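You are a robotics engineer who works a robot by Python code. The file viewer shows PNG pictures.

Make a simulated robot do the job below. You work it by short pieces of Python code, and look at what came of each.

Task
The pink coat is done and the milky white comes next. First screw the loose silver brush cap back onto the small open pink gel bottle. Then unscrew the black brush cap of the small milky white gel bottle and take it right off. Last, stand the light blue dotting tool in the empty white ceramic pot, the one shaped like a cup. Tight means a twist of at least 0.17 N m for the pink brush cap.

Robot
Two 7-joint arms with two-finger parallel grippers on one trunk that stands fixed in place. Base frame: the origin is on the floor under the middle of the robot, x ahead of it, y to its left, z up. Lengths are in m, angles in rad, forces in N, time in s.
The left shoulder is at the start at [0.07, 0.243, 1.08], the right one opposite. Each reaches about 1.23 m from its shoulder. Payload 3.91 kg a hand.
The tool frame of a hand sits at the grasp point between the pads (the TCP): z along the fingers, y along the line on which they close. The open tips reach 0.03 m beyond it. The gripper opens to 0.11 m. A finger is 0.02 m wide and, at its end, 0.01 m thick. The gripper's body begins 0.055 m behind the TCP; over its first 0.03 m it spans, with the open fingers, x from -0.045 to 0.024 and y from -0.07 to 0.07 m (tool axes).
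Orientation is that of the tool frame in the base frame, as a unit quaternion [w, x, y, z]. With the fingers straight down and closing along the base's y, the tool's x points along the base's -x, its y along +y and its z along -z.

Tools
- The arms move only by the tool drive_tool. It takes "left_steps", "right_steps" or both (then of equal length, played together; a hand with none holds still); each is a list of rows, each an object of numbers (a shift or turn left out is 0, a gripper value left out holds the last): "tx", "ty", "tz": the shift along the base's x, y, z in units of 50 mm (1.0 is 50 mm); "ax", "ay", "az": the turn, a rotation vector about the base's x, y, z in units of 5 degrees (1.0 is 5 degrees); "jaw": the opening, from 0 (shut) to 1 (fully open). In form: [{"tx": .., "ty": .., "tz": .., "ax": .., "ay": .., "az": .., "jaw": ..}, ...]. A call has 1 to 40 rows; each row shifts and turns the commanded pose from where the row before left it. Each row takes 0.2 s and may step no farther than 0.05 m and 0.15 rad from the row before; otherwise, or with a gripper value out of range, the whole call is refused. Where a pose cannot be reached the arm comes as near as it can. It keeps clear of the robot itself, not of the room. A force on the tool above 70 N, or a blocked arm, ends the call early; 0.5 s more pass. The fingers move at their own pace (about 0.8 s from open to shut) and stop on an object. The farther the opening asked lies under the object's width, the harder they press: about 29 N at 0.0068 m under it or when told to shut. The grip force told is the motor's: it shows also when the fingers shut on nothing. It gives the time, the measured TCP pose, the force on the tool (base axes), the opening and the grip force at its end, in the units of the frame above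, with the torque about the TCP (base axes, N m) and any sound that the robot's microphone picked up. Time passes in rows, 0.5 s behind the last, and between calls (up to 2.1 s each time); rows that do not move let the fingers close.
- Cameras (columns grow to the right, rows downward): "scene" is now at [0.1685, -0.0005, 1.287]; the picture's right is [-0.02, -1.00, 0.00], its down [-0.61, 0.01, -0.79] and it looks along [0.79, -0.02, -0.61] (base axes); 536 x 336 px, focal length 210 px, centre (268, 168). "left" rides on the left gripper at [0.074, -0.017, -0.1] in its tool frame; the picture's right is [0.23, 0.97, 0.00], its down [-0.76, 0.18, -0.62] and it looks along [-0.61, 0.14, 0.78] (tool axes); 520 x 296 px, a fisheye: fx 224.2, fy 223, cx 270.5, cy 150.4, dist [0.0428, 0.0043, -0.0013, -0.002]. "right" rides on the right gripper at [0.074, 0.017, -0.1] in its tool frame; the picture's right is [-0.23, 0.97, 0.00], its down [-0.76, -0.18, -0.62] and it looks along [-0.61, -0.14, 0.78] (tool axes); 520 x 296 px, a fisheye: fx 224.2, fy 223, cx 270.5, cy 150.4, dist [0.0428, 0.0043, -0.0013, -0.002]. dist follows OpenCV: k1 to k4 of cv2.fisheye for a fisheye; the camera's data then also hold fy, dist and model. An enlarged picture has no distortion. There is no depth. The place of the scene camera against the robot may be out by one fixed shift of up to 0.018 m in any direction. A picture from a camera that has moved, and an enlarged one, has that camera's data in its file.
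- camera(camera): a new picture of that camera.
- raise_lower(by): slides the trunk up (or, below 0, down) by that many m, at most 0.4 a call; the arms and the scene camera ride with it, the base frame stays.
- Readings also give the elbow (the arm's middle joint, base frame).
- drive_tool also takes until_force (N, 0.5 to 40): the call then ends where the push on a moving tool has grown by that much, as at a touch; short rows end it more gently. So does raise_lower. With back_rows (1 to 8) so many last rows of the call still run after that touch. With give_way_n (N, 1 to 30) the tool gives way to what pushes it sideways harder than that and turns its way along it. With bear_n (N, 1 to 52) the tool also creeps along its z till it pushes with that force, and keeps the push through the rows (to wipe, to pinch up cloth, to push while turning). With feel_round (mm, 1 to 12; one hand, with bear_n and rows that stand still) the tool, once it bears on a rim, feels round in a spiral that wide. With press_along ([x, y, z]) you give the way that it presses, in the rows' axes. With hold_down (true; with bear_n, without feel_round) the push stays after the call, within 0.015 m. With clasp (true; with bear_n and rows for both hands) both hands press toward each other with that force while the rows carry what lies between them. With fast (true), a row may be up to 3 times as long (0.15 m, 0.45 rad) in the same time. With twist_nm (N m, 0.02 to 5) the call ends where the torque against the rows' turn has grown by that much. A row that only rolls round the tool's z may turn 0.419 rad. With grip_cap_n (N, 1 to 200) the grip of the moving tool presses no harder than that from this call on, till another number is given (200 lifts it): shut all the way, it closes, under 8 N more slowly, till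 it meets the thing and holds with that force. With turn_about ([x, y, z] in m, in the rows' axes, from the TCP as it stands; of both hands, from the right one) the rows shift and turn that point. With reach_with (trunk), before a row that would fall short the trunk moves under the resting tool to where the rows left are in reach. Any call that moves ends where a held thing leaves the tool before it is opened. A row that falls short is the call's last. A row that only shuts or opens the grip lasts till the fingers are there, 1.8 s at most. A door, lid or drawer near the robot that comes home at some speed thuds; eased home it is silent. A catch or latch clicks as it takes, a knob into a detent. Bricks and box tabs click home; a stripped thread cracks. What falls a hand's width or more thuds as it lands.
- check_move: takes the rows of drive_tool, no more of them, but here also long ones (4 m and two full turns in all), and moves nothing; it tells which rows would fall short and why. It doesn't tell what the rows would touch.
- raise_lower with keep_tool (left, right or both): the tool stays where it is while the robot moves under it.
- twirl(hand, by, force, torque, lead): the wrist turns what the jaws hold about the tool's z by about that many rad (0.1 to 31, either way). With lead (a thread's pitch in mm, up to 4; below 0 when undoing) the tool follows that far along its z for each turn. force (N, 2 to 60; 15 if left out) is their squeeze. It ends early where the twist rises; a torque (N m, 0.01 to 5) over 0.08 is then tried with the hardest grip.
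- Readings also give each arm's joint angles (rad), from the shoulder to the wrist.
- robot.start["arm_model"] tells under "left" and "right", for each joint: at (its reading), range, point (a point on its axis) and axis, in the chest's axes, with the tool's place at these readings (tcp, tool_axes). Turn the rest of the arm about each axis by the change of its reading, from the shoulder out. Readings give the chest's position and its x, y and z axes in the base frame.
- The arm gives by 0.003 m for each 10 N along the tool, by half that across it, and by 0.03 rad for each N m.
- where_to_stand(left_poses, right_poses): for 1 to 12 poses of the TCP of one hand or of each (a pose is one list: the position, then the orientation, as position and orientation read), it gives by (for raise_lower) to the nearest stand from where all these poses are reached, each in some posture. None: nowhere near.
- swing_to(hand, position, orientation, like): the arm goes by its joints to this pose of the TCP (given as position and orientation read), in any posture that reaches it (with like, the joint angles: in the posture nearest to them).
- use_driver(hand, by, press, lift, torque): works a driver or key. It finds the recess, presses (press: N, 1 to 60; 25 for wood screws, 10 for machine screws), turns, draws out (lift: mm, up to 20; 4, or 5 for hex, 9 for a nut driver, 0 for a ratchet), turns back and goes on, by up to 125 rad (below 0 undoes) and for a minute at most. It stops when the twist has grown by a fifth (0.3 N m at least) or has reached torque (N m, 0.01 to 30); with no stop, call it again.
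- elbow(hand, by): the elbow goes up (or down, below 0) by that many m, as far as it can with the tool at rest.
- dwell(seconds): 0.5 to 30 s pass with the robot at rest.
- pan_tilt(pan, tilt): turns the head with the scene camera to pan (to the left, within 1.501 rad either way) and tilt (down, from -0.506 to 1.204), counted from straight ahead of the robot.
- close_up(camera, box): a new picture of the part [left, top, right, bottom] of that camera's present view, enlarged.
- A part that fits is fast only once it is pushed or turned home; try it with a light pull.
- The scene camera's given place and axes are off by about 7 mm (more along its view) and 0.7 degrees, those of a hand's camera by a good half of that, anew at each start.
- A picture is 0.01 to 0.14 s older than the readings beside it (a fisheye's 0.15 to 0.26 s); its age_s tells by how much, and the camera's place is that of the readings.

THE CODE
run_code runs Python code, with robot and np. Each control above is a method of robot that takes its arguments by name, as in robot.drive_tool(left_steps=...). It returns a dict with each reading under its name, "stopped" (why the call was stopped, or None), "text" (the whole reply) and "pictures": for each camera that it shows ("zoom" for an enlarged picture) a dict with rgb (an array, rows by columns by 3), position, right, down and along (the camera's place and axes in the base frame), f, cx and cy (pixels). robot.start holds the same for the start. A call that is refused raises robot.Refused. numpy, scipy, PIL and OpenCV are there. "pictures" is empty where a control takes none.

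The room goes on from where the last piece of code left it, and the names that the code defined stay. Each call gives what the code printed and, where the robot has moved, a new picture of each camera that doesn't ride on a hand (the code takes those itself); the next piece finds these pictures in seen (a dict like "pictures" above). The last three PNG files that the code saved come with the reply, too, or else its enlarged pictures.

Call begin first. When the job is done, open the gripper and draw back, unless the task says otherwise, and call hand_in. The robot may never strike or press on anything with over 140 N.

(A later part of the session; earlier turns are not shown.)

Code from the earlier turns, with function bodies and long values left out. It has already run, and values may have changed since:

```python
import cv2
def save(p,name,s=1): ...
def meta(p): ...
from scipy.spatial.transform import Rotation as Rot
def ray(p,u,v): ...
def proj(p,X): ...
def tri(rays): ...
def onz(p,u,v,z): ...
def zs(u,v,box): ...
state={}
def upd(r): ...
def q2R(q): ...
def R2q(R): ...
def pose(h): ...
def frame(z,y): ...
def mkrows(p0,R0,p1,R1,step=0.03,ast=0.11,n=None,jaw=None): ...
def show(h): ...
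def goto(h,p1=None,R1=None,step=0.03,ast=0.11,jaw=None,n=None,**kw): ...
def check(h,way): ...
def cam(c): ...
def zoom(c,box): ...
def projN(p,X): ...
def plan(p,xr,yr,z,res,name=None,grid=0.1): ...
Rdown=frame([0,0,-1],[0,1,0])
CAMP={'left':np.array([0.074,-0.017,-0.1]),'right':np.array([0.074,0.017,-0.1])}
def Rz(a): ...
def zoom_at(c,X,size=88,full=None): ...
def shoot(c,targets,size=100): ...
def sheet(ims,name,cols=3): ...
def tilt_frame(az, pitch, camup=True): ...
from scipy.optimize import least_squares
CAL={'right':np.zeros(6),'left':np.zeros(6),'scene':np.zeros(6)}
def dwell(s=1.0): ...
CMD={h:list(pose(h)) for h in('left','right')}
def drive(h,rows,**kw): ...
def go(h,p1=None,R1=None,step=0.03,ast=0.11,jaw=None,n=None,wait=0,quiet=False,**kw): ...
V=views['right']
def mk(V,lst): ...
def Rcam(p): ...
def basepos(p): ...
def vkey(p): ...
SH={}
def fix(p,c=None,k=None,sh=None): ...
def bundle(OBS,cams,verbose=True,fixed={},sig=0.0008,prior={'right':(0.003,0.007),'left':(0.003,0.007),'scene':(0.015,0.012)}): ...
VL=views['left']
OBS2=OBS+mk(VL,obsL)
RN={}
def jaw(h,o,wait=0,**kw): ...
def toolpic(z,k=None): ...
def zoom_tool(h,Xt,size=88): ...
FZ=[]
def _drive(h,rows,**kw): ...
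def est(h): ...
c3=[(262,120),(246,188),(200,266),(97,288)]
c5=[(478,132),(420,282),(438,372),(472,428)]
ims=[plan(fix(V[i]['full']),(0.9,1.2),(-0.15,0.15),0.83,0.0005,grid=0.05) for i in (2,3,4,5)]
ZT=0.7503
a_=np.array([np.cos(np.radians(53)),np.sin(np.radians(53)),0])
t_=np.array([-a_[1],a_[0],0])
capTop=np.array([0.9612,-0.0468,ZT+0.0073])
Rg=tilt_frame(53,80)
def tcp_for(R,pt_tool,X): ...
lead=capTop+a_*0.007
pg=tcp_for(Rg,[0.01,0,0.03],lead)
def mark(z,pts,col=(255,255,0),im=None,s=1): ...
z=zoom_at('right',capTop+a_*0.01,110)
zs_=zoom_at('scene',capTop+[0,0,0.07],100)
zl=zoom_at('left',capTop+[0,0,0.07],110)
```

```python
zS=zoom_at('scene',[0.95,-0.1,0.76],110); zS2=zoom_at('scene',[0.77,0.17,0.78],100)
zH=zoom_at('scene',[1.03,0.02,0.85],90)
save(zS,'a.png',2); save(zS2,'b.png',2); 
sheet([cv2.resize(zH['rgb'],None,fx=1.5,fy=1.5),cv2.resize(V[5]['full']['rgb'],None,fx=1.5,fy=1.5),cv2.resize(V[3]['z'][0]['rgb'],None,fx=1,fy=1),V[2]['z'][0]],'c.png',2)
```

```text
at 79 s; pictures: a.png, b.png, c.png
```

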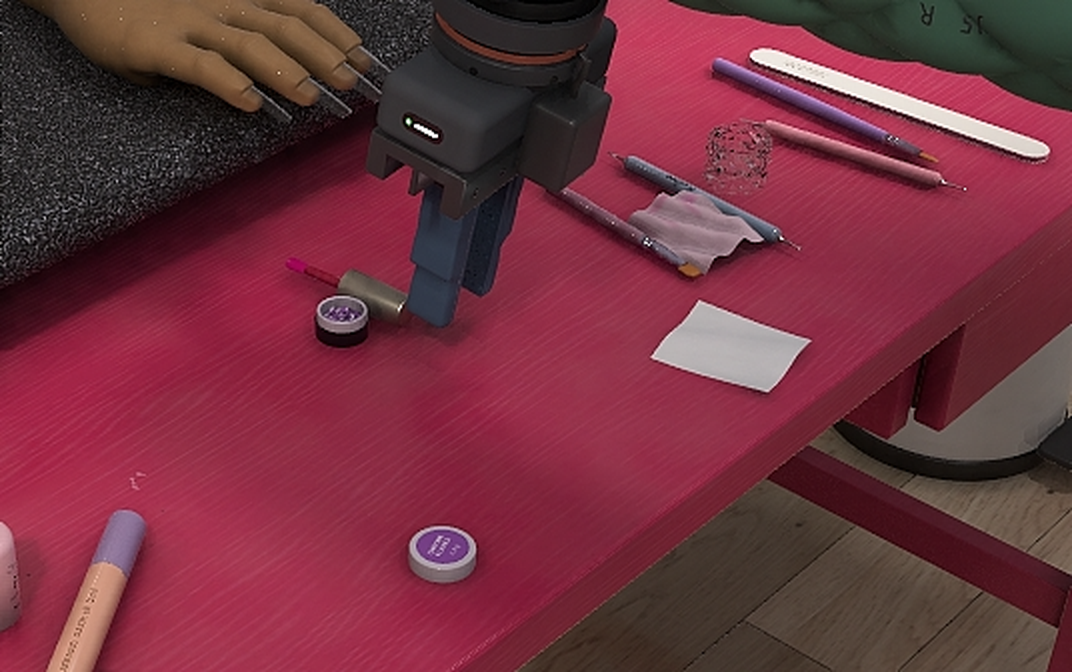

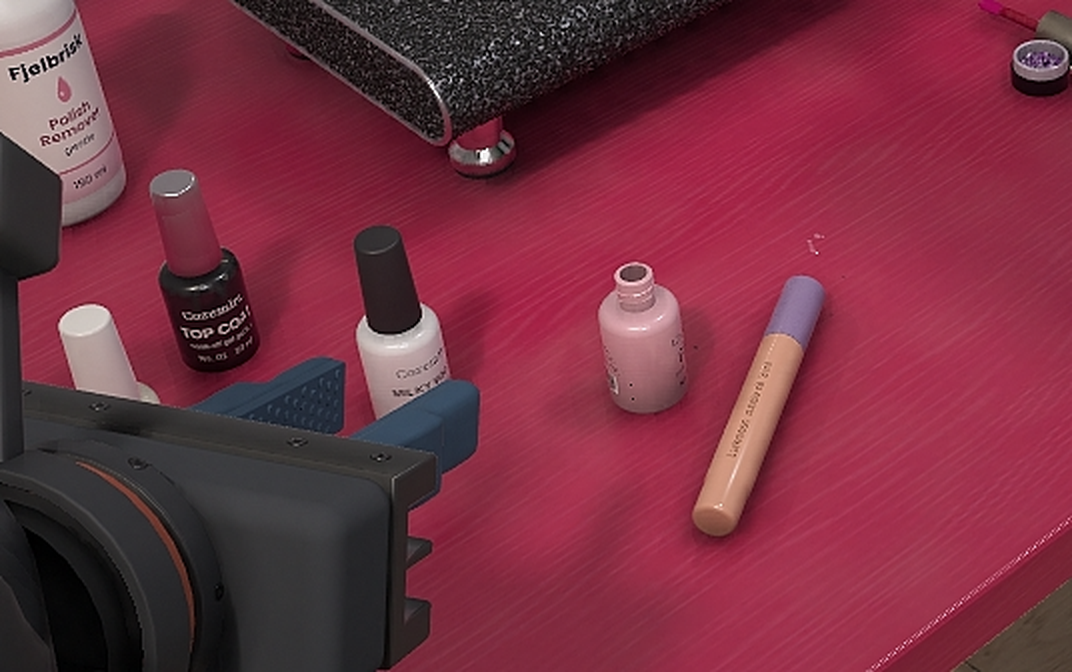

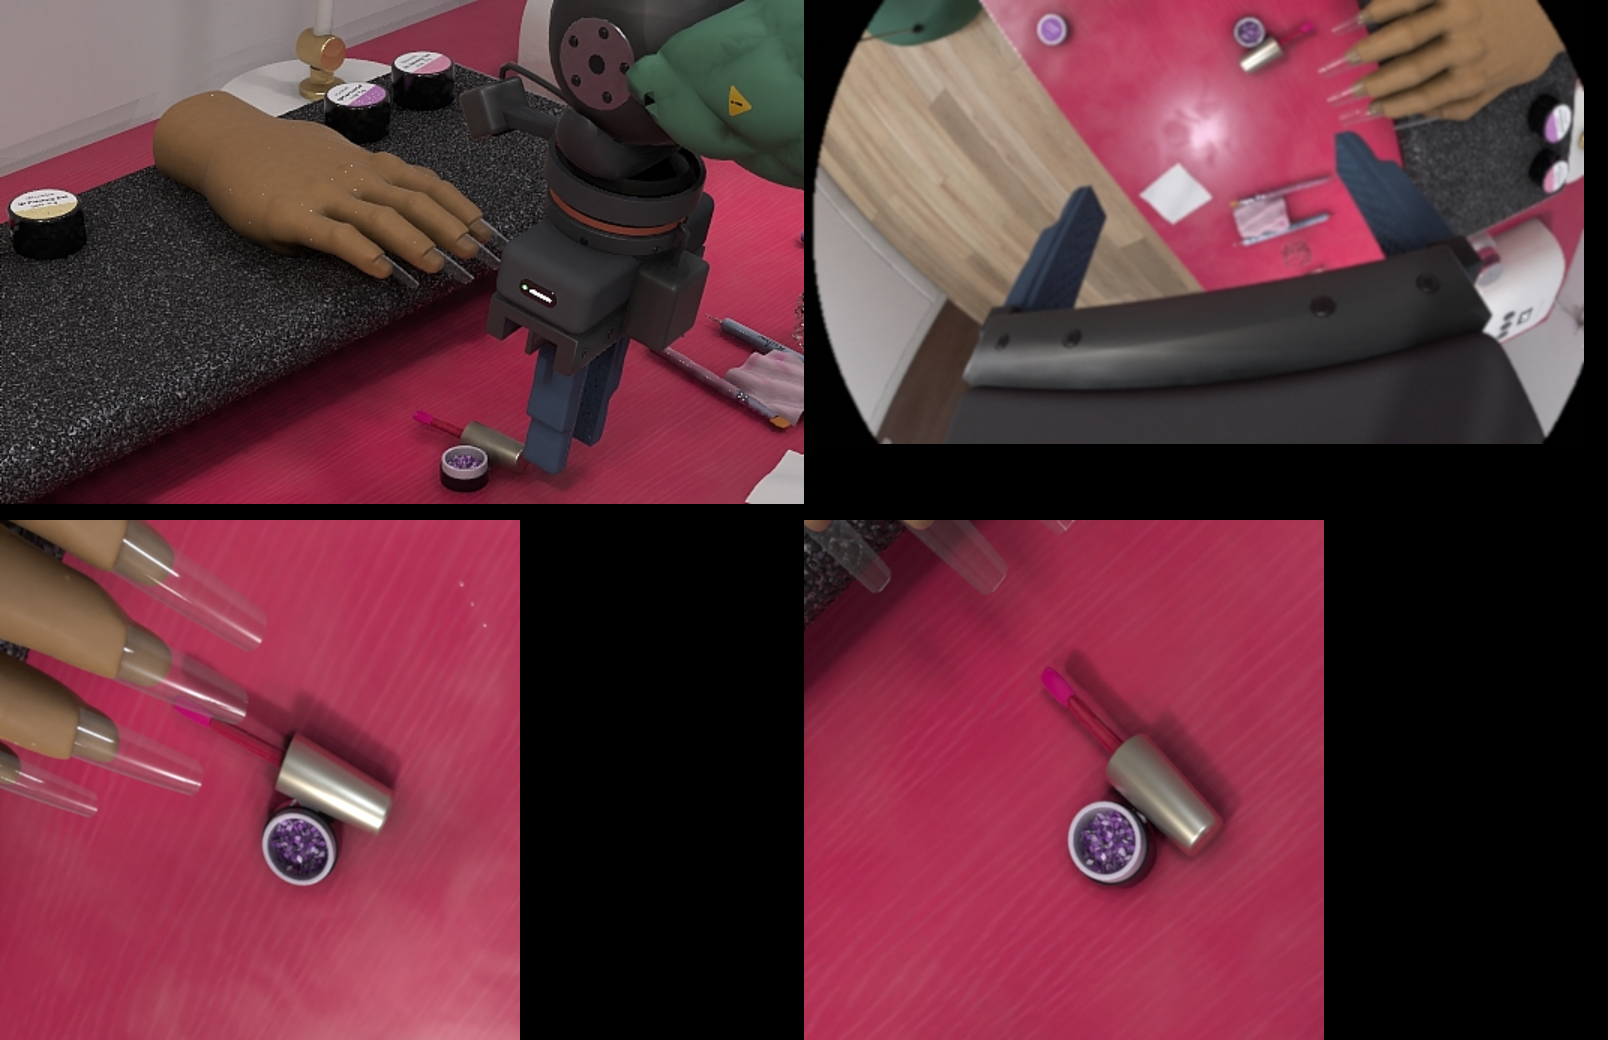

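```python
def bundle(OBS,cams,verbose=True,zfix={},sig=0.0008,prior={'right':(0.003,0.007),'left':(0.003,0.007),'scene':(0.015,0.012)},TOBS=[]):
    names=sorted(set(o[1] for o in OBS)); keys=sorted(set(vkey(o[0]) for o in OBS))
    X0=[tri([ray(fix(o[0]),o[2],o[3]) for o in OBS if o[1]==n])[0] for n in names]
    nc=6*len(cams); nk=3*len(keys)
    def d0(p,u,v):
        q=dict(p);q['right'],q['down'],q['along']=np.eye(3); return ray(q,u,v)[1]
    pre=[(Rcam(p),basepos(p),d0(p,u,v),keys.index(vkey(p)),n,p['cam']) for p,n,u,v in OBS]
    pret=[(p['cam'],d0(p,u,v),sx,sy,p['o']) for p,sx,sy,u,v in TOBS]
    def res(x):
        ks=dict(CAL); ks.update({c:x[6*i:6*i+6] for i,c in enumerate(cams)}); Rk={c:Rot.from_rotvec(ks[c][3:]).as_matrix() for c in ks}
        sh=x[nc:nc+nk].reshape(-1,3); X=dict(zip(names,x[nc+nk:-3].reshape(-1,3))); r=[]; g=x[-3:]
        for Rc,bp,dd,ki,n,c in pre:
            o=bp+Rc@ks[c][:3]+sh[ki]; d=Rc@Rk[c]@dd; w=X[n]-o; r.append((w-d*(w@d))/(0.0004 if c=='scene' else 0.00025))
        for c,dd,sx,sy,op in pret:
            o=CAMP[c]+RN[c]@ks[c][:3]; d=RN[c]@Rk[c]@dd; w=np.array([sx*(0.01+g[0]),sy*(op/2+g[1]),0.03+g[2]])-o; r.append((w-d*(w@d))/0.00025)
        for c in cams: r+=[ks[c][:3]/prior[c][0],ks[c][3:]/prior[c][1]]
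        r.append(sh.ravel()/sig); r.append(g/0.001); r.append(np.array([(X[n][2]-z)/0.0005 for n,z in zfix.items()]))
        return np.concatenate(r)
    s=least_squares(res,np.concatenate([CAL[c] for c in cams]+[np.zeros(nk)]+X0+[np.zeros(3)]),x_scale=0.001)
    e=np.linalg.norm(s.fun[:3*(len(OBS)+len(TOBS))].reshape(-1,3),axis=1)*0.25
    sd=np.sqrt(np.diag(np.linalg.inv(s.jac.T@s.jac)))
    for i,c in enumerate(cams): CAL[c]=s.x[6*i:6*i+6]; print(c,CAL[c],'sd',sd[6*i:6*i+6])
    for k,h in zip(keys,s.x[nc:nc+nk].reshape(-1,3)): SH[k]=h
    P=dict(zip(names,s.x[nc+nk:-3].reshape(-1,3))); print('finger',s.x[-3:])
    if verbose: print('err mm',np.round(e,1)); print('shifts',np.round(s.x[nc:nc+nk].reshape(-1,3)*1e3,1).tolist()); [print(n,P[n]) for n in names]
    return P
def h2(u,v): return (u-0.5)/2,(v-0.5)/2
OS=[(zS,n,*h2(u,v)) for n,u,v in [('A',701,301),('B',651,358),('C',768,392),('D',811,340),('pot',342,308),('lid',442,547),('bf',609,154),('bn',800,248)]]+[(zS2,n,*h2(u,v)) for n,u,v in [('neck',633,273),('milk',378,239),('top',173,183),('base',84,320),('k3',696,347),('pot',1041,53)]]
TO=[(FZ[0],1,-1,336,182),(FZ[0],-1,-1,333,318),(FZ[1],1,1,835-520,172),(FZ[1],-1,1,768-520,288),(FZ[2],1,-1,1319-1040,189),(FZ[2],-1,-1,1379-1040,302),(FZ[3],1,1,258,705-520),(FZ[3],-1,1,257,842-520),
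(FZ[4],1,-1,723-520,658-520),(FZ[4],1,1,965-520,711-520),(FZ[4],-1,1,917-520,838-520),(FZ[5],1,-1,1171-1040,715-520),(FZ[5],-1,-1,1213-1040,838-520),(FZ[5],1,1,1410-1040,661-520)]
P=bundle(OBS2+OS,['right','left','scene'],zfix={n:ZT+0.0002 for n in('s1','s2','s3','k1','k2','k3')},TOBS=TO)
print('midfinger nail base',tri([ray(fix(zH),462/1.5,236/1.5),ray(fix(V[3]['z'][0]),125,650-520)]))
print('mid knuckle',tri([ray(fix(zH),398/1.5,187/1.5),ray(fix(V[5]['full']),(1412-804)/1.5,78/1.5)]))
print('cam low corner at grasp',pg+Rg@[0.088,0.017,-0.09])
```

```text
right [-0.      0.0009 -0.0001  0.0013 -0.007   0.0067] sd [0.0002 0.0004 0.0005 0.001  0.0011 0.0012]
left [-0.0063  0.0022  0.0011 -0.0007 -0.001   0.    ] sd [0.0002 0.0004 0.0005 0.0009 0.0009 0.001 ]
scene [-0.0026  0.0055  0.0201 -0.0017  0.0106 -0.0024] sd [0.0023 0.002  0.0016 0.0021 0.0024 0.0014]
finger [-0.0003  0.0009 -0.0009]
err mm [0.3 0.2 0.8 0.3 0.2 0.2 1.  0.3 0.1 0.3 1.  1.  0.2 0.3 0.5 0.2 0.4 0.3 0.4 0.5 0.3 0.1 0.2 0.1 0.5 0.2 0.1 0.1 0.  0.3 0.3 0.1 0.1 0.3 0.1 0.4 0.1
 0.2 0.1 0.2 0.4 0.2 0.2 0.2 0.4 0.1 0.1 0.2 0.3 0.2 0.7 0.2 0.2 0.4 0.4 0.2 0.1 0.3 0.2 0.2 0.1 0.3 0.4 0.1 0.2 0.4 0.5 0.2 0.1 0.2 0.1 0.7 0.3 0.3
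 0.  0.3 0.1 0.3 0.  0.3 0.  0.2 0.1 0.1 0.1 0.1 0.3 0.  0.3 0.2 0.6 0.2 0.2 0.2 0.3 0.4 0.2 0.4 0.3 0.4 0.2 0.2 0.5 0.2 0.3 0.3 0.1 0.4 0.5 0.2 0.1
 0.3 0.3 0.1 0.4 0.2 0.2 0.2 0.1 0.2 0.2 0.3 0.1 0.1 0.1 0.1 0.1 0.3 0.1 0.3 0.1 0.1 0.1 0.1 0.2 0. ]
shifts [[0.0, 0.2, -0.1], [-0.0, 0.7, 0.3], [0.5, -0.3, -0.5], [0.2, -0.9, 0.1], [0.0, 0.3, -0.2], [0.0, -0.2, -0.2], [-0.0, 0.3, -0.1], [-0.1, -0.3, 0.1], [-0.4, -0.4, -0.1], [-0.1, -0.2, 0.3], [0.5, 0.2, 0.2], [-0.4, 1.1, 0.5], [-0.5, -0.3, 0.0], [0.1, -0.3, 0.0], [0.0, 0.0, -0.0]]
A [ 0.9757 -0.1829  0.7534]
B [ 0.9328 -0.1546  0.7512]
C [ 0.9024 -0.201   0.7535]
D [ 0.9451 -0.2295  0.7515]
base [0.722  0.2833 0.8216]
bf [ 1.1138 -0.1584  0.7541]
bn [ 1.0178 -0.2381  0.755 ]
k1 [0.8286 0.0587 0.7502]
k2 [0.7758 0.0926 0.7502]
k3 [0.7901 0.1088 0.7501]
lid [ 0.7955 -0.0524  0.7575]
milk [0.7604 0.2016 0.8228]
neck [0.7681 0.1225 0.8011]
pot [ 0.9562 -0.0167  0.7628]
pt [ 1.0918 -0.1166  0.7541]
s1 [ 1.0072 -0.0859  0.7507]
s2 [ 1.0128 -0.0832  0.7507]
s3 [ 1.0181 -0.081   0.7509]
top [0.7925 0.276  0.8222]
midfinger nail base (array([ 1.0226, -0.0168,  0.85  ]), array([0.0004, 0.0004]))
mid knuckle (array([1.0343, 0.0083, 0.8711]), array([0.0068, 0.0068]))
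cam low corner at grasp [ 1.0127 -0.0067  0.8865]
at 79 s; pictures: none, as the robot has not moved
```

```python
def rel(h,d=(0,0,0),R=None,**kw): return go(h,CMD[h][0]+np.array(d),R,**kw)
def tcp_of(z):
    # tool pose consistent with fix(z)
    R=Rcam(z)@RN[z['cam']].T; return basepos(z)+SH.get(vkey(z),0)-R@CAMP[z['cam']],R
def finger_pts(z,o):
    p,R=tcp_of(z); return [p+R@[sx*0.01,sy*(o/2+d),0.0295] for sx in(-1,1) for sy in(-1,1) for d in(0,0.01)]
go('right',pg-a_*0.012+[0,0,0.003],step=0.006,wait=1,until_force=4)
z=zoom_at('right',capTop+a_*0.005,100)
print(tcp_of(z)[0]-CMD['right'][0])
im=plan(fix(z),(0.93,1.0),(-0.07,0.0),ZT+0.0075,0.0001,grid=0.01)
for X in finger_pts(z,state['right_opening']): cv2.drawMarker(im,(int((0.0-X[1])/0.0001),int((1.0-X[0])/0.0001)),(0,255,255),0,9)
sheet([im,mark(z,[capTop,capTop+a_*0.0334]),zoom_at('scene',capTop,56)],'a.png')
```

```text
right p [ 0.949  -0.0638  0.7842] z [ 0.1009  0.1371 -0.9854] y [ 0.7979 -0.6027 -0.0021] F [-0.3, -0.5, 0.4] T [0.0, 0.02, -0.01] open 0.0215 g 0.0
[ 0.0006 -0.0009 -0.0008]
at 82 s; pictures: scene
```

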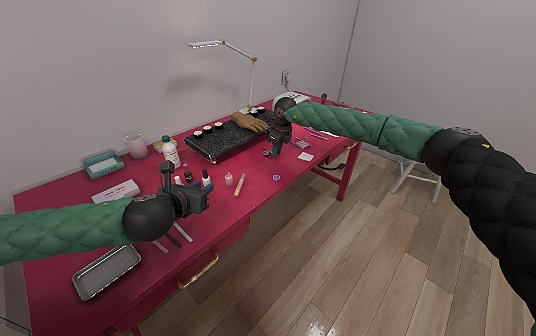

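View /workdir/runs/start0/a.png

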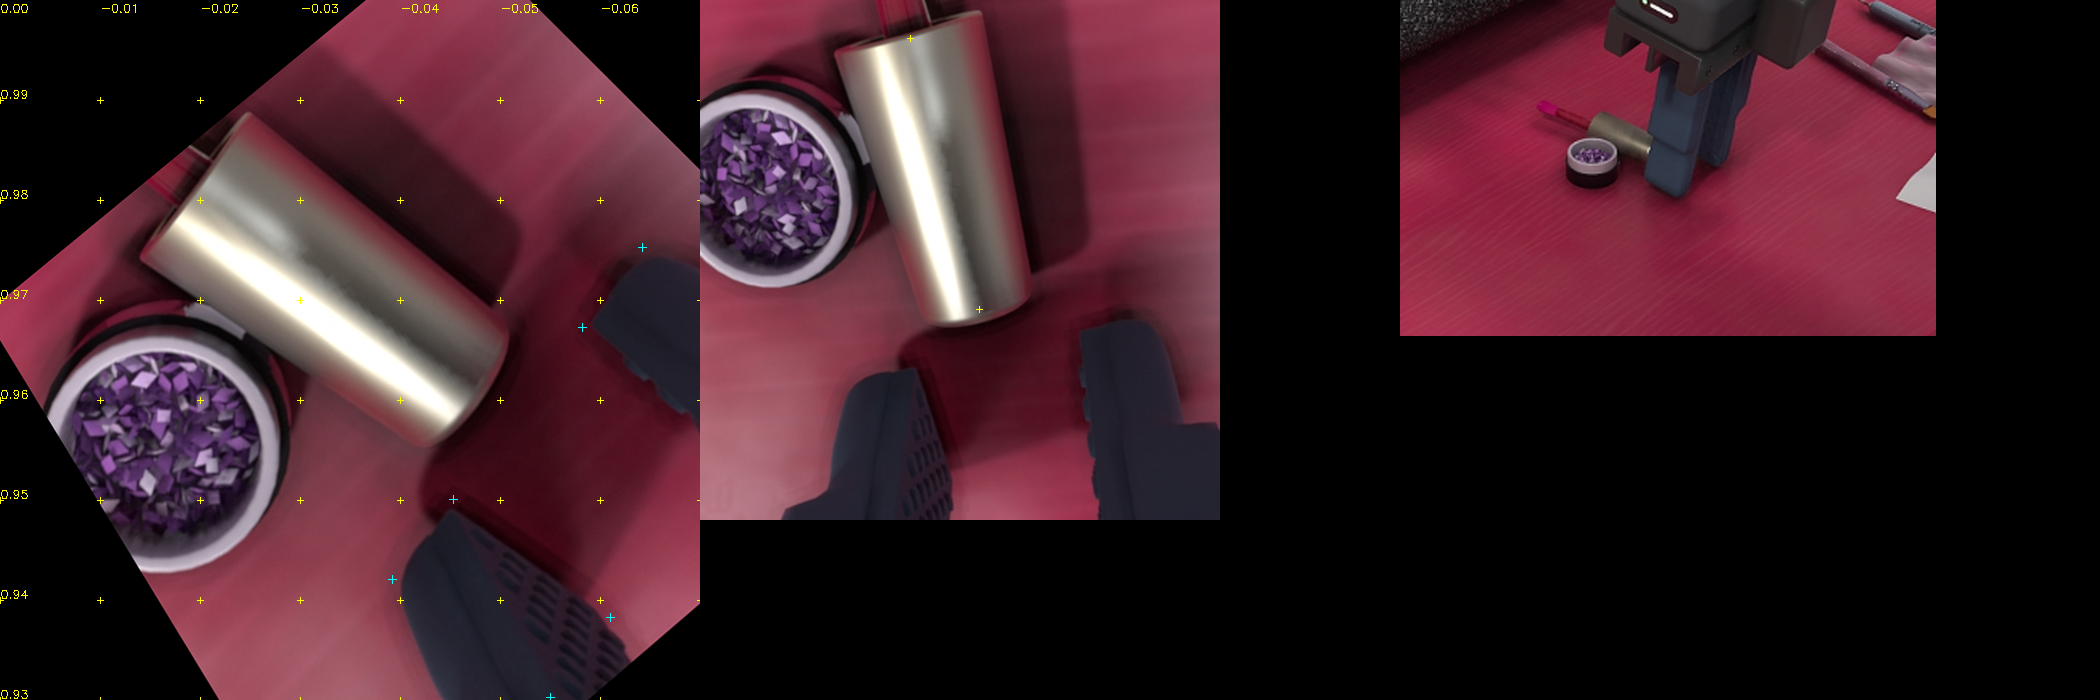

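```python
rel('right',t_*0.0013+[0,0,-0.0023],step=0.001,until_force=3,quiet=True)
rel('right',a_*0.0125,step=0.002,until_force=3,wait=0.8)
z1=zoom_at('right',capTop+a_*0.005,100)
jaw('right',0,grip_cap_n=12,wait=1)
z2=zoom_at('right',capTop+a_*0.005,100); show('right')
sheet([z1,z2,zoom_at('scene',capTop,56)],'a.png')
```

```text
right p [ 0.9561 -0.0528  0.783 ] z [ 0.1009  0.1371 -0.9854] y [ 0.7979 -0.6027 -0.0021] F [-0.2, 0.4, 0.2] T [-0.02, -0.02, 0.0] open 0.0215 g 0.1
right open 0.0143 grip 10.6
right p [ 0.9559 -0.0526  0.7831] z [ 0.1055  0.1414 -0.9843] y [ 0.7968 -0.6042 -0.0014] F [0.3, 0.2, 0.1] T [0.0, 0.01, -0.01] open 0.0143 g 10.6
at 87 s; pictures: scene, a.png
```

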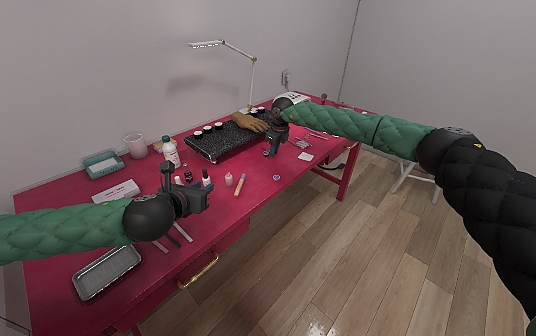

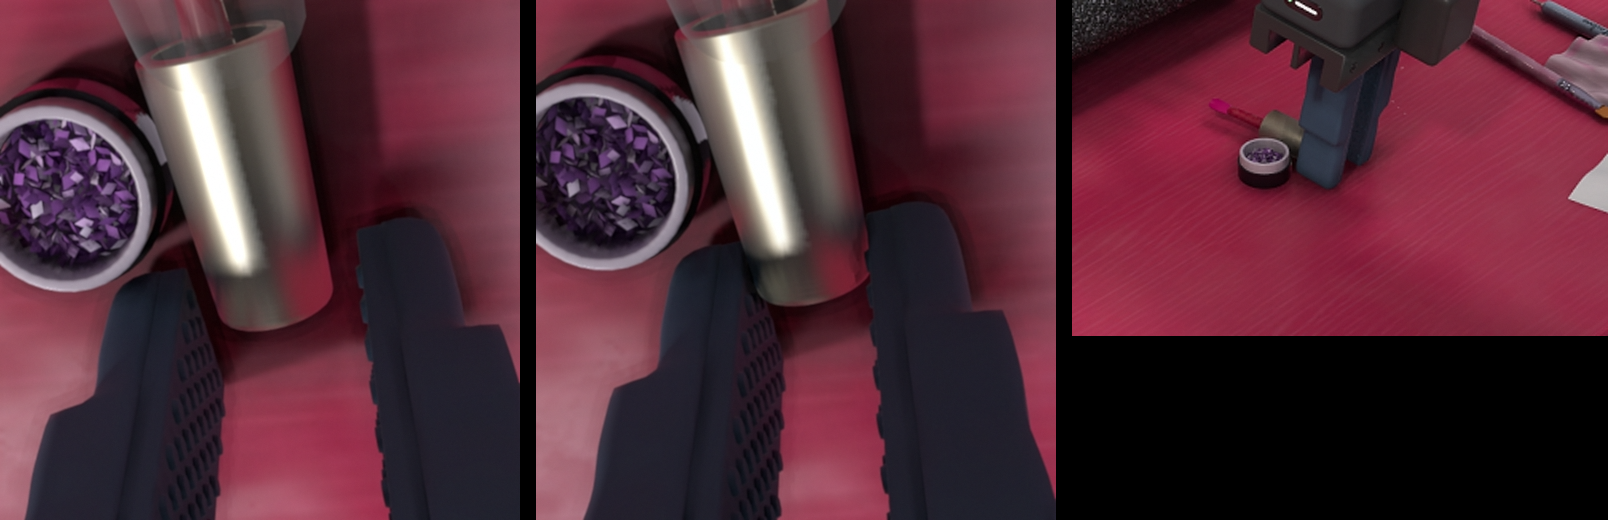

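```python
rel('right',-t_*0.002+[0,0,0.002],step=0.002,quiet=True)
rel('right',-a_*0.05-t_*0.004,step=0.006,wait=0.7)
z1=zoom_tool('right',[0.03,0,0.02],130)
rel('right',[0,0,-0.002],step=0.0007,until_force=3,wait=0.5)
jaw('right',0.024,wait=1.0)
z2=zoom_tool('right',[0.03,0,0.02],130)
sheet([z1,z2,zoom_at('scene',capTop-a_*0.03,56)],'a.png')
```

```text
right p [ 0.9316 -0.0958  0.7858] z [ 0.1055  0.1414 -0.9843] y [ 0.7968 -0.6042 -0.0014] F [-0.3, 0.4, 0.3] T [0.01, -0.02, 0.01] open 0.0143 g 11.1
right p [ 0.932  -0.0956  0.7837] z [ 0.1055  0.1414 -0.9843] y [ 0.7968 -0.6042 -0.0014] F [-0.4, 0.4, -0.3] T [0.01, -0.02, 0.0] open 0.0143 g 10.1
right open 0.0244 grip 0.0
at 94 s; pictures: scene, a.png
```

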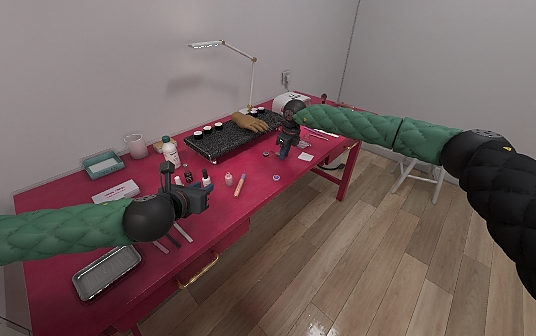

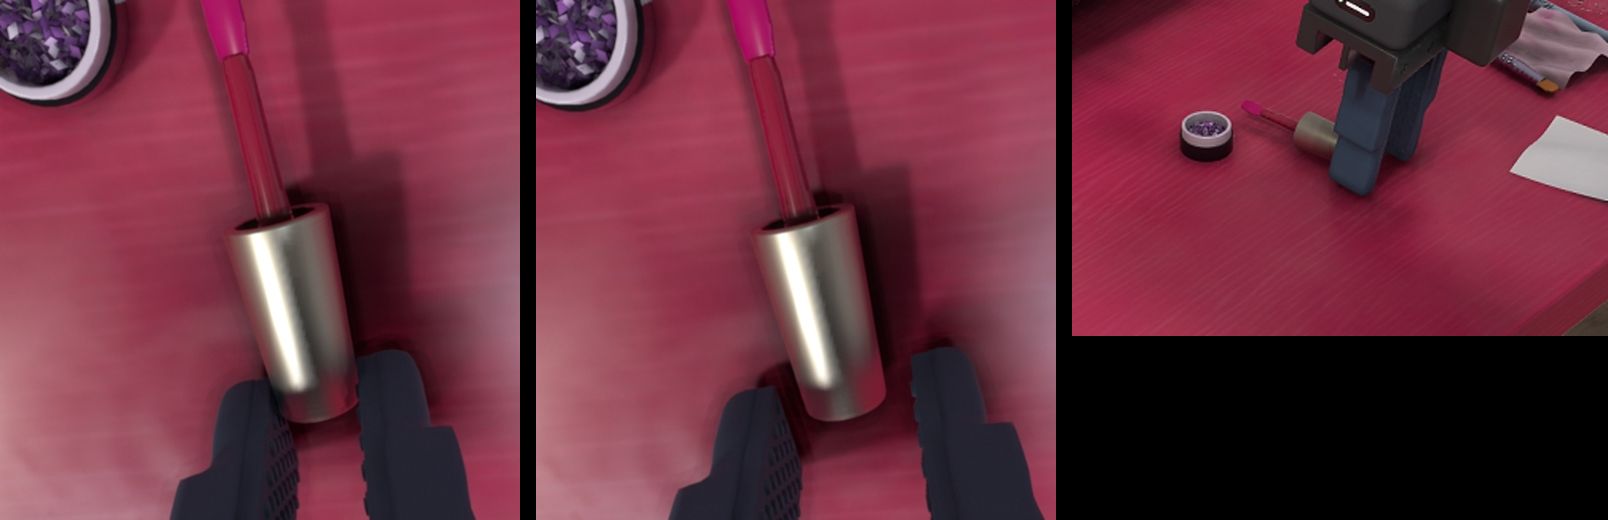

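```python
im0=plan(fix(z2),(0.915,0.985),(-0.105,-0.035),ZT+0.0078,0.0001,grid=0.01)
capTop2=capTop-a_*0.05-t_*0.006
Rg=tilt_frame(53,33)
low=capTop2+a_*0.015; low[2]=ZT+0.0012
pg=tcp_for(Rg,[-0.01,0,0.03],low); print(pg)
rel('right',-a_*0.012+[0,0,0.03],step=0.01,quiet=True)
check('right',[(pg+[0,0,0.03],Rg),(pg,Rg)])
go('right',pg+[0,0,0.025]-a_*0.005,Rg,ast=0.08,jaw=0.028/0.11,wait=1)
z3=zoom_at('right',capTop2+a_*0.03,110)
im1=plan(fix(z3),(0.915,0.985),(-0.105,-0.035),ZT+0.0078,0.0001,grid=0.01)
sheet([im0,im1,z3,zoom_at('scene',capTop2-a_*0.06+[0,0,0.05],110)],'a.png',2)
print(state['right_elbow'])
```

```text
[ 0.9331 -0.0941  0.7762]
every row is in reach
right p [ 0.9296 -0.099   0.7999] z [ 0.5024  0.6691 -0.5476] y [ 0.7988 -0.6015 -0.0021] F [-0.2, -0.1, 0.5] T [-0.04, -0.01, -0.02] open 0.0285 g 0.0
[0.4685, -0.5758, 0.9246]
at 99 s; pictures: scene, a.png
```

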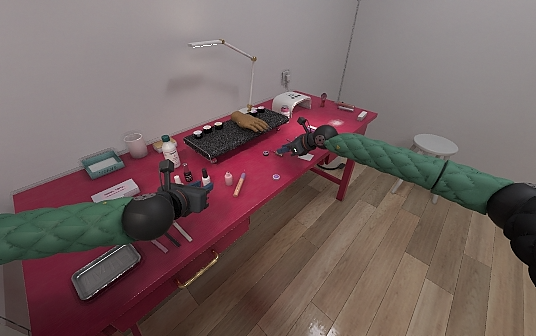

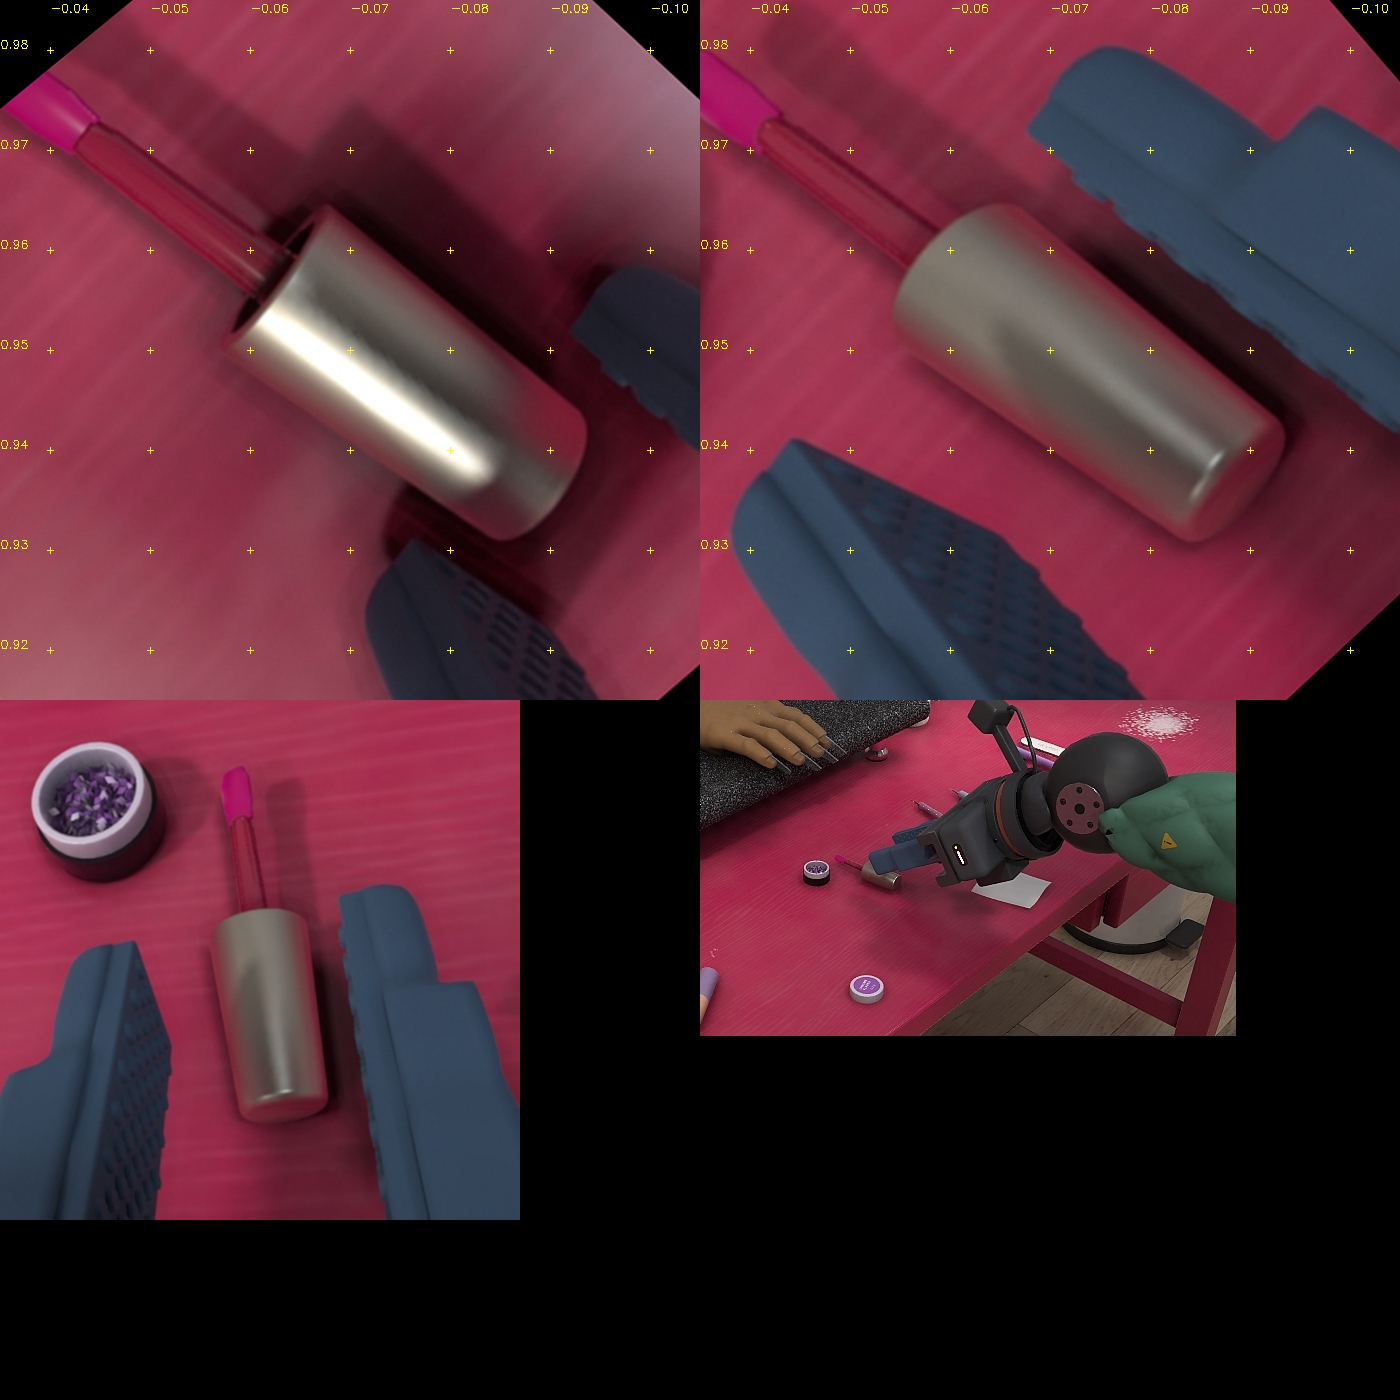

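```python
capTop2=np.array([0.9367,-0.0893,ZT+0.0073])
low=capTop2+a_*0.015; low[2]=ZT+0.0015
pg=tcp_for(Rg,[-0.01,0,0.0295],low)
off=tcp_of(z3)[0]-CMD['right'][0]; print(off)
go('right',pg-off+[0,0,0.008],step=0.005,quiet=True)
go('right',pg-off,step=0.001,until_force=3,wait=0.7)
z1=zoom_tool('right',[0.01,0,0.04],120)
jaw('right',0,grip_cap_n=20,wait=1); show('right')
z2=zoom_tool('right',[0.01,0,0.04],120)
sheet([z1,z2,zoom_at('scene',capTop2,60)],'a.png')
```

```text
[ 0.0003 -0.0006 -0.0011]
right p [ 0.9325 -0.0937  0.7747] z [ 0.5024  0.667  -0.5503] y [ 0.7981 -0.6025 -0.0017] F [0.3, -0.6, 0.1] T [0.0, 0.03, 0.01] open 0.0285 g 0.0
right open 0.0157 grip 17.2
right p [ 0.9323 -0.0939  0.7746] z [ 0.5039  0.6705 -0.5446] y [ 0.7997 -0.6003  0.0008] F [-0.2, 0.3, -0.1] T [0.01, 0.02, 0.04] open 0.0157 g 17.2
at 105 s; pictures: scene, a.png
```

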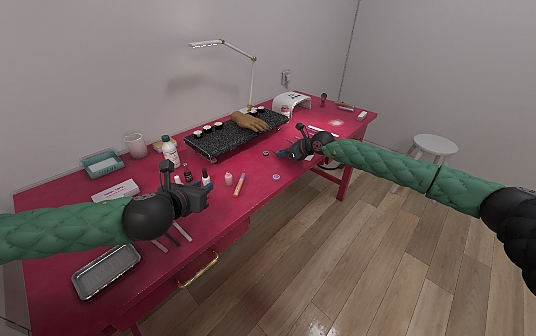

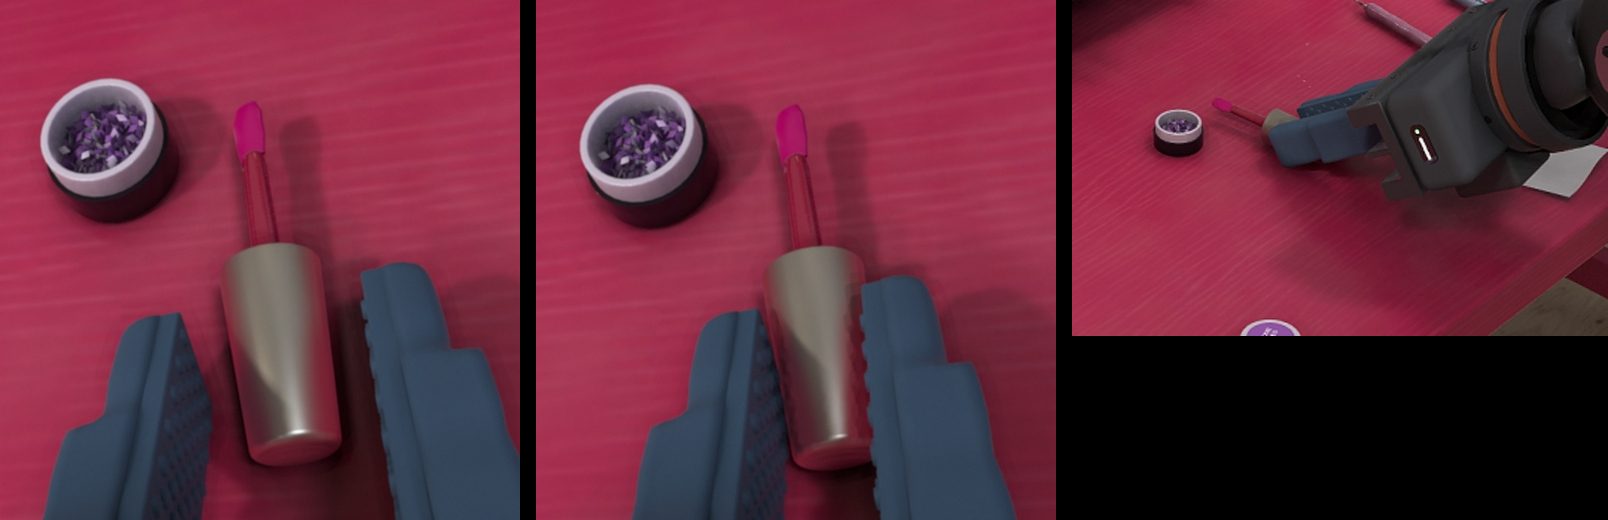

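```python
zgrip=z2
rel('right',[0,0,0.015],step=0.004,quiet=True)
rel('right',-a_*0.04+[0,0,0.05],step=0.02,quiet=True)
go('right',[0.83,-0.13,0.95],step=0.03,wait=0.7)
z3=zoom_tool('right',[0.01,0,0.04],120)
im1=plan(fix(VL[3]['full']),(0.66,0.86),(0.05,0.32),ZT+0.008,0.0004,grid=0.02)
def circ(c,r,n=24): return [np.array(c)+r*np.array([np.cos(t),np.sin(t),0]) for t in np.linspace(0,2*np.pi,n,endpoint=False)]
def dots(z,pts,col=(255,255,0),s=1,im=None):
    q=fix(z) if 'cam' in z else z
    if im is None: im=cv2.resize(z['rgb'],None,fx=s,fy=s,interpolation=cv2.INTER_CUBIC)
    for X in pts:
        u,v=proj(q,X); cv2.circle(im,(int(round((u+.5)*s-.5)),int(round((v+.5)*s-.5))),1,col,-1)
    return im
N=P['neck']
pts=circ(N,0.0055)+circ(N,0.0038)+circ([*N[:2],0.785],0.012)+circ([*N[:2],0.753],0.012)+circ([*N[:2],0.790],0.0055)
im2=dots(VL[5]['z'][0],pts,s=2)[400:900,350:850]
M=P['milk']
im3=dots(VL[0]['z'][1],circ(M,0.007)+circ([*M[:2],0.785],0.012)+circ([*M[:2],0.753],0.012)+circ([*M[:2],0.790],0.0083),s=2)[200:700,0:500]
sheet([im1,z3,im2,im3],'a.png',2)
```

```text
STOPPED stopped in row 3 (right hand): the held thing left the tool; the commanded pose is now the measured one
  | stopped in row 3 (right hand): the held thing left the tool; the commanded pose is now the measured one
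right p [ 0.8295 -0.1285  0.9537] z [ 0.5017  0.6716 -0.5452] y [ 0.8005 -0.5993 -0.0016] F [0.2, 0.1, -0.3] T [0.05, 0.0, 0.02] open 0.0 g 12.9
at 111 s; pictures: scene, a.png
```

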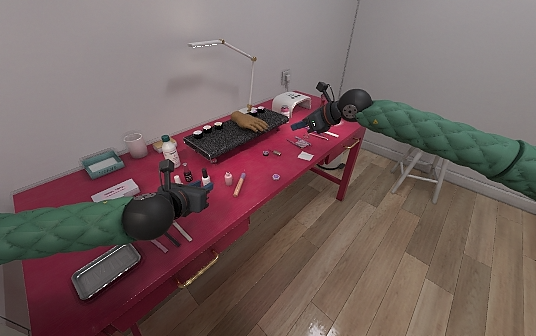

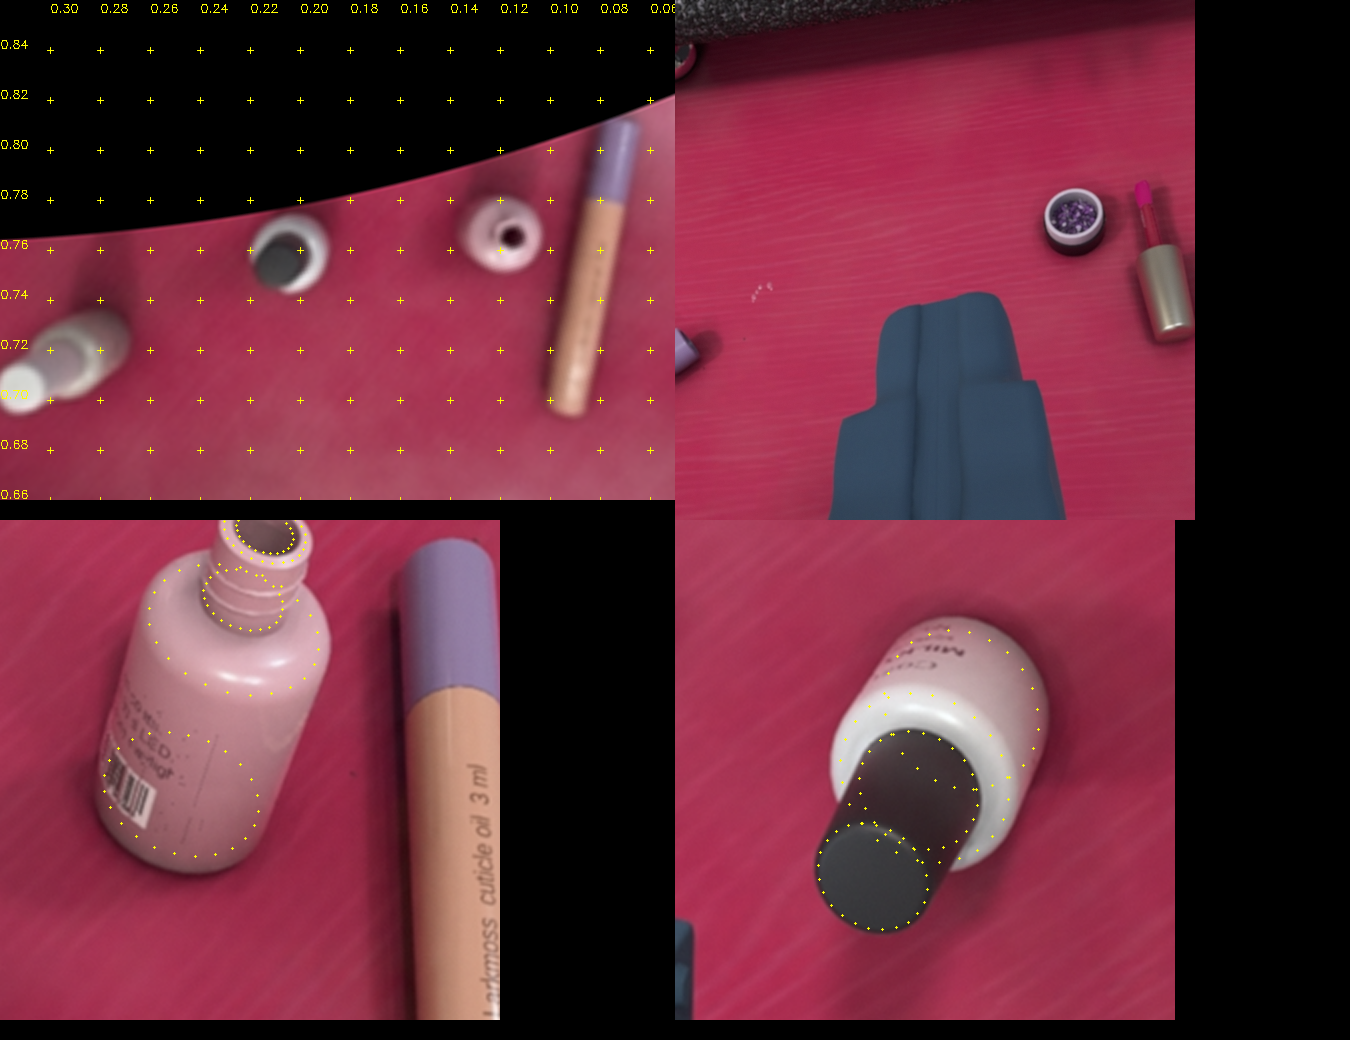

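```python
_go=go
class Halt(Exception): pass
def go(h,*a,ok=False,**kw):
    r=_go(h,*a,**kw)
    if r['stopped'] and not ok: show(h); raise Halt(r['stopped'])
    return r
Rg=tilt_frame(53,55)
low=capTop2+a_*0.010; low[2]=ZT+0.001
pg=tcp_for(Rg,[-0.01,0,0.0295],low)
go('right',pg+[0,0,0.06]-a_*0.03,Rg,jaw=0.03/0.11,quiet=True)
go('right',pg+[0,0,0.025]-a_*0.005,Rg,step=0.015,wait=1)
z3=zoom_at('right',capTop2+a_*0.03,120)
im1=plan(fix(z3),(0.915,0.985),(-0.105,-0.035),ZT+0.0078,0.0001,grid=0.01)
sheet([im1,z3],'a.png',2)
```

```text
right p [ 0.933  -0.0908  0.809 ] z [ 0.3496  0.4604 -0.816 ] y [ 0.7993 -0.6009  0.0034] F [-0.6, -0.3, -0.4] T [0.02, -0.01, 0.01] open 0.0299 g 0.1
at 114 s; pictures: scene, a.png
```

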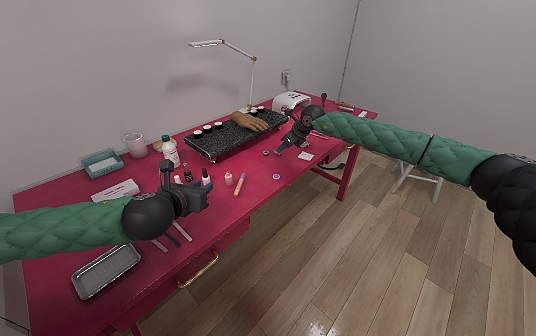

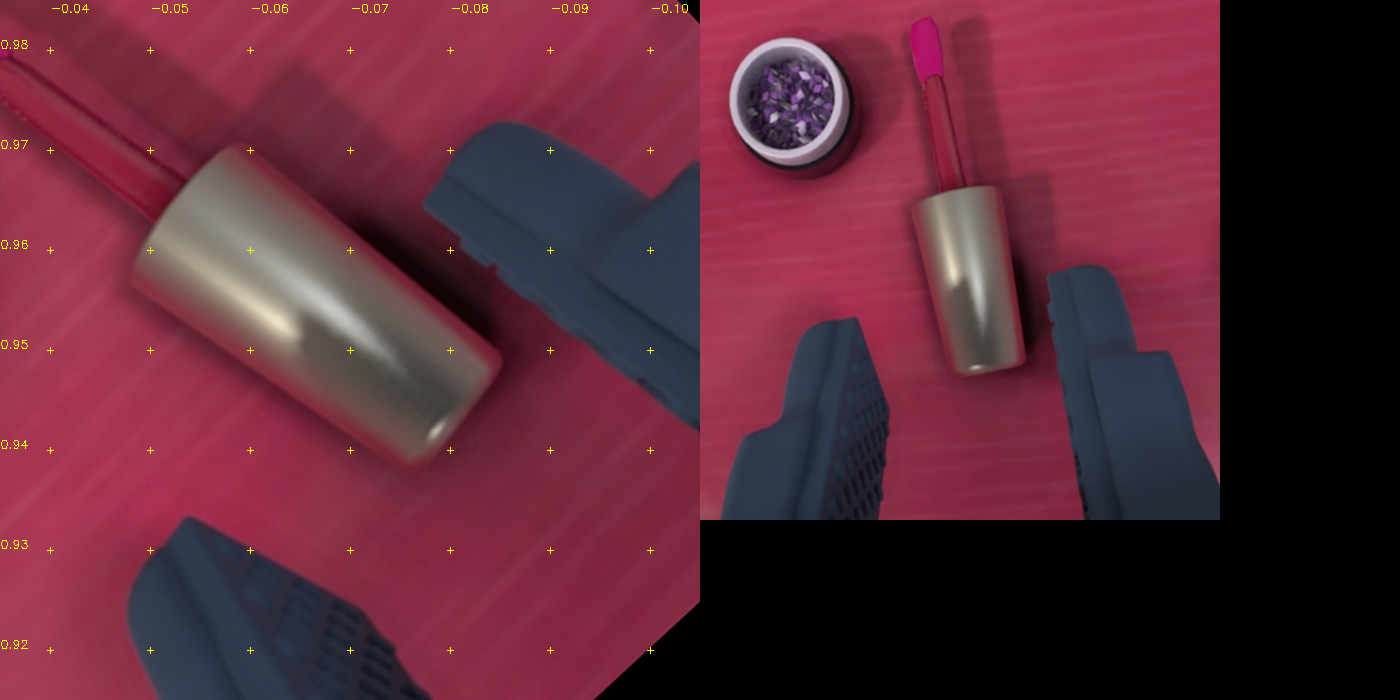

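```python
capTop2=np.array([0.9433,-0.0811,ZT+0.0073])
low=capTop2+a_*0.0135; low[2]=ZT+0.001
pg=tcp_for(Rg,[-0.01,0,0.0295],low)
off=tcp_of(z3)[0]-CMD['right'][0]; print(off)
go('right',pg-off+[0,0,0.004],step=0.005,quiet=True)
go('right',pg-off-[0,0,0.005],step=0.0005,until_force=2,wait=0.7,ok=True); print(est('right')[0],pg)
rel('right',[0,0,0.0008],wait=0.5)
jaw('right',0,grip_cap_n=10,wait=1); show('right')
ims=[zoom_tool('right',[0.015,0,0.03],120)]; ims2=[zoom_at('scene',capTop2+a_*0.025,40)]
for i in range(2):
    rel('right',[0,0,0.002],step=0.001,wait=1)
    ims.append(zoom_tool('right',[0.015,0,0.03],120)); ims2.append(zoom_at('scene',capTop2+a_*0.025,40))
sheet(ims+ims2,'a.png')
```

```text
[-0.0005  0.0006  0.0024]
STOPPED stopped in row 11 (right hand): the force on the tool changed by as much as was asked; the commanded pose now lies on the row's line, as far along as the tool got
  | stopped in row 11 (right hand): the force on the tool changed by as much as was asked; the commanded pose now lies on the row's line, as far along as the tool got
right p [ 0.9456 -0.0785  0.7812] z [ 0.3496  0.4604 -0.816 ] y [ 0.7993 -0.6009  0.0034] F [-0.4, -0.4, -0.4] T [-0.02, -0.03, 0.01] open 0.0299 g 0.1
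[ 0.9454 -0.0789  0.7806] [ 0.9462 -0.0773  0.7812]
right p [ 0.9456 -0.0785  0.7812] z [ 0.3496  0.4604 -0.816 ] y [ 0.7993 -0.6009  0.0034] F [0.3, -0.9, -0.5] T [-0.03, 0.0, -0.01] open 0.0299 g 0.1
right open 0.0163 grip 8.2
right p [ 0.9433 -0.0766  0.7807] z [ 0.3453  0.4566 -0.8199] y [ 0.8    -0.6     0.0028] F [0.7, 0.6, 1.2] T [0.02, 0.0, 0.0] open 0.0163 g 8.2
right p [ 0.9455 -0.0782  0.7832] z [ 0.3438  0.456  -0.8209] y [ 0.8002 -0.5997  0.002 ] F [-0.2, -0.2, 0.0] T [-0.01, -0.01, 0.02] open 0.0163 g 8.5
right p [ 0.945  -0.0766  0.7858] z [ 0.3438  0.456  -0.8209] y [ 0.8002 -0.5997  0.002 ] F [0.2, 1.0, -0.3] T [-0.03, 0.01, -0.05] open 0.0163 g 8.7
at 127 s; pictures: scene, a.png
```

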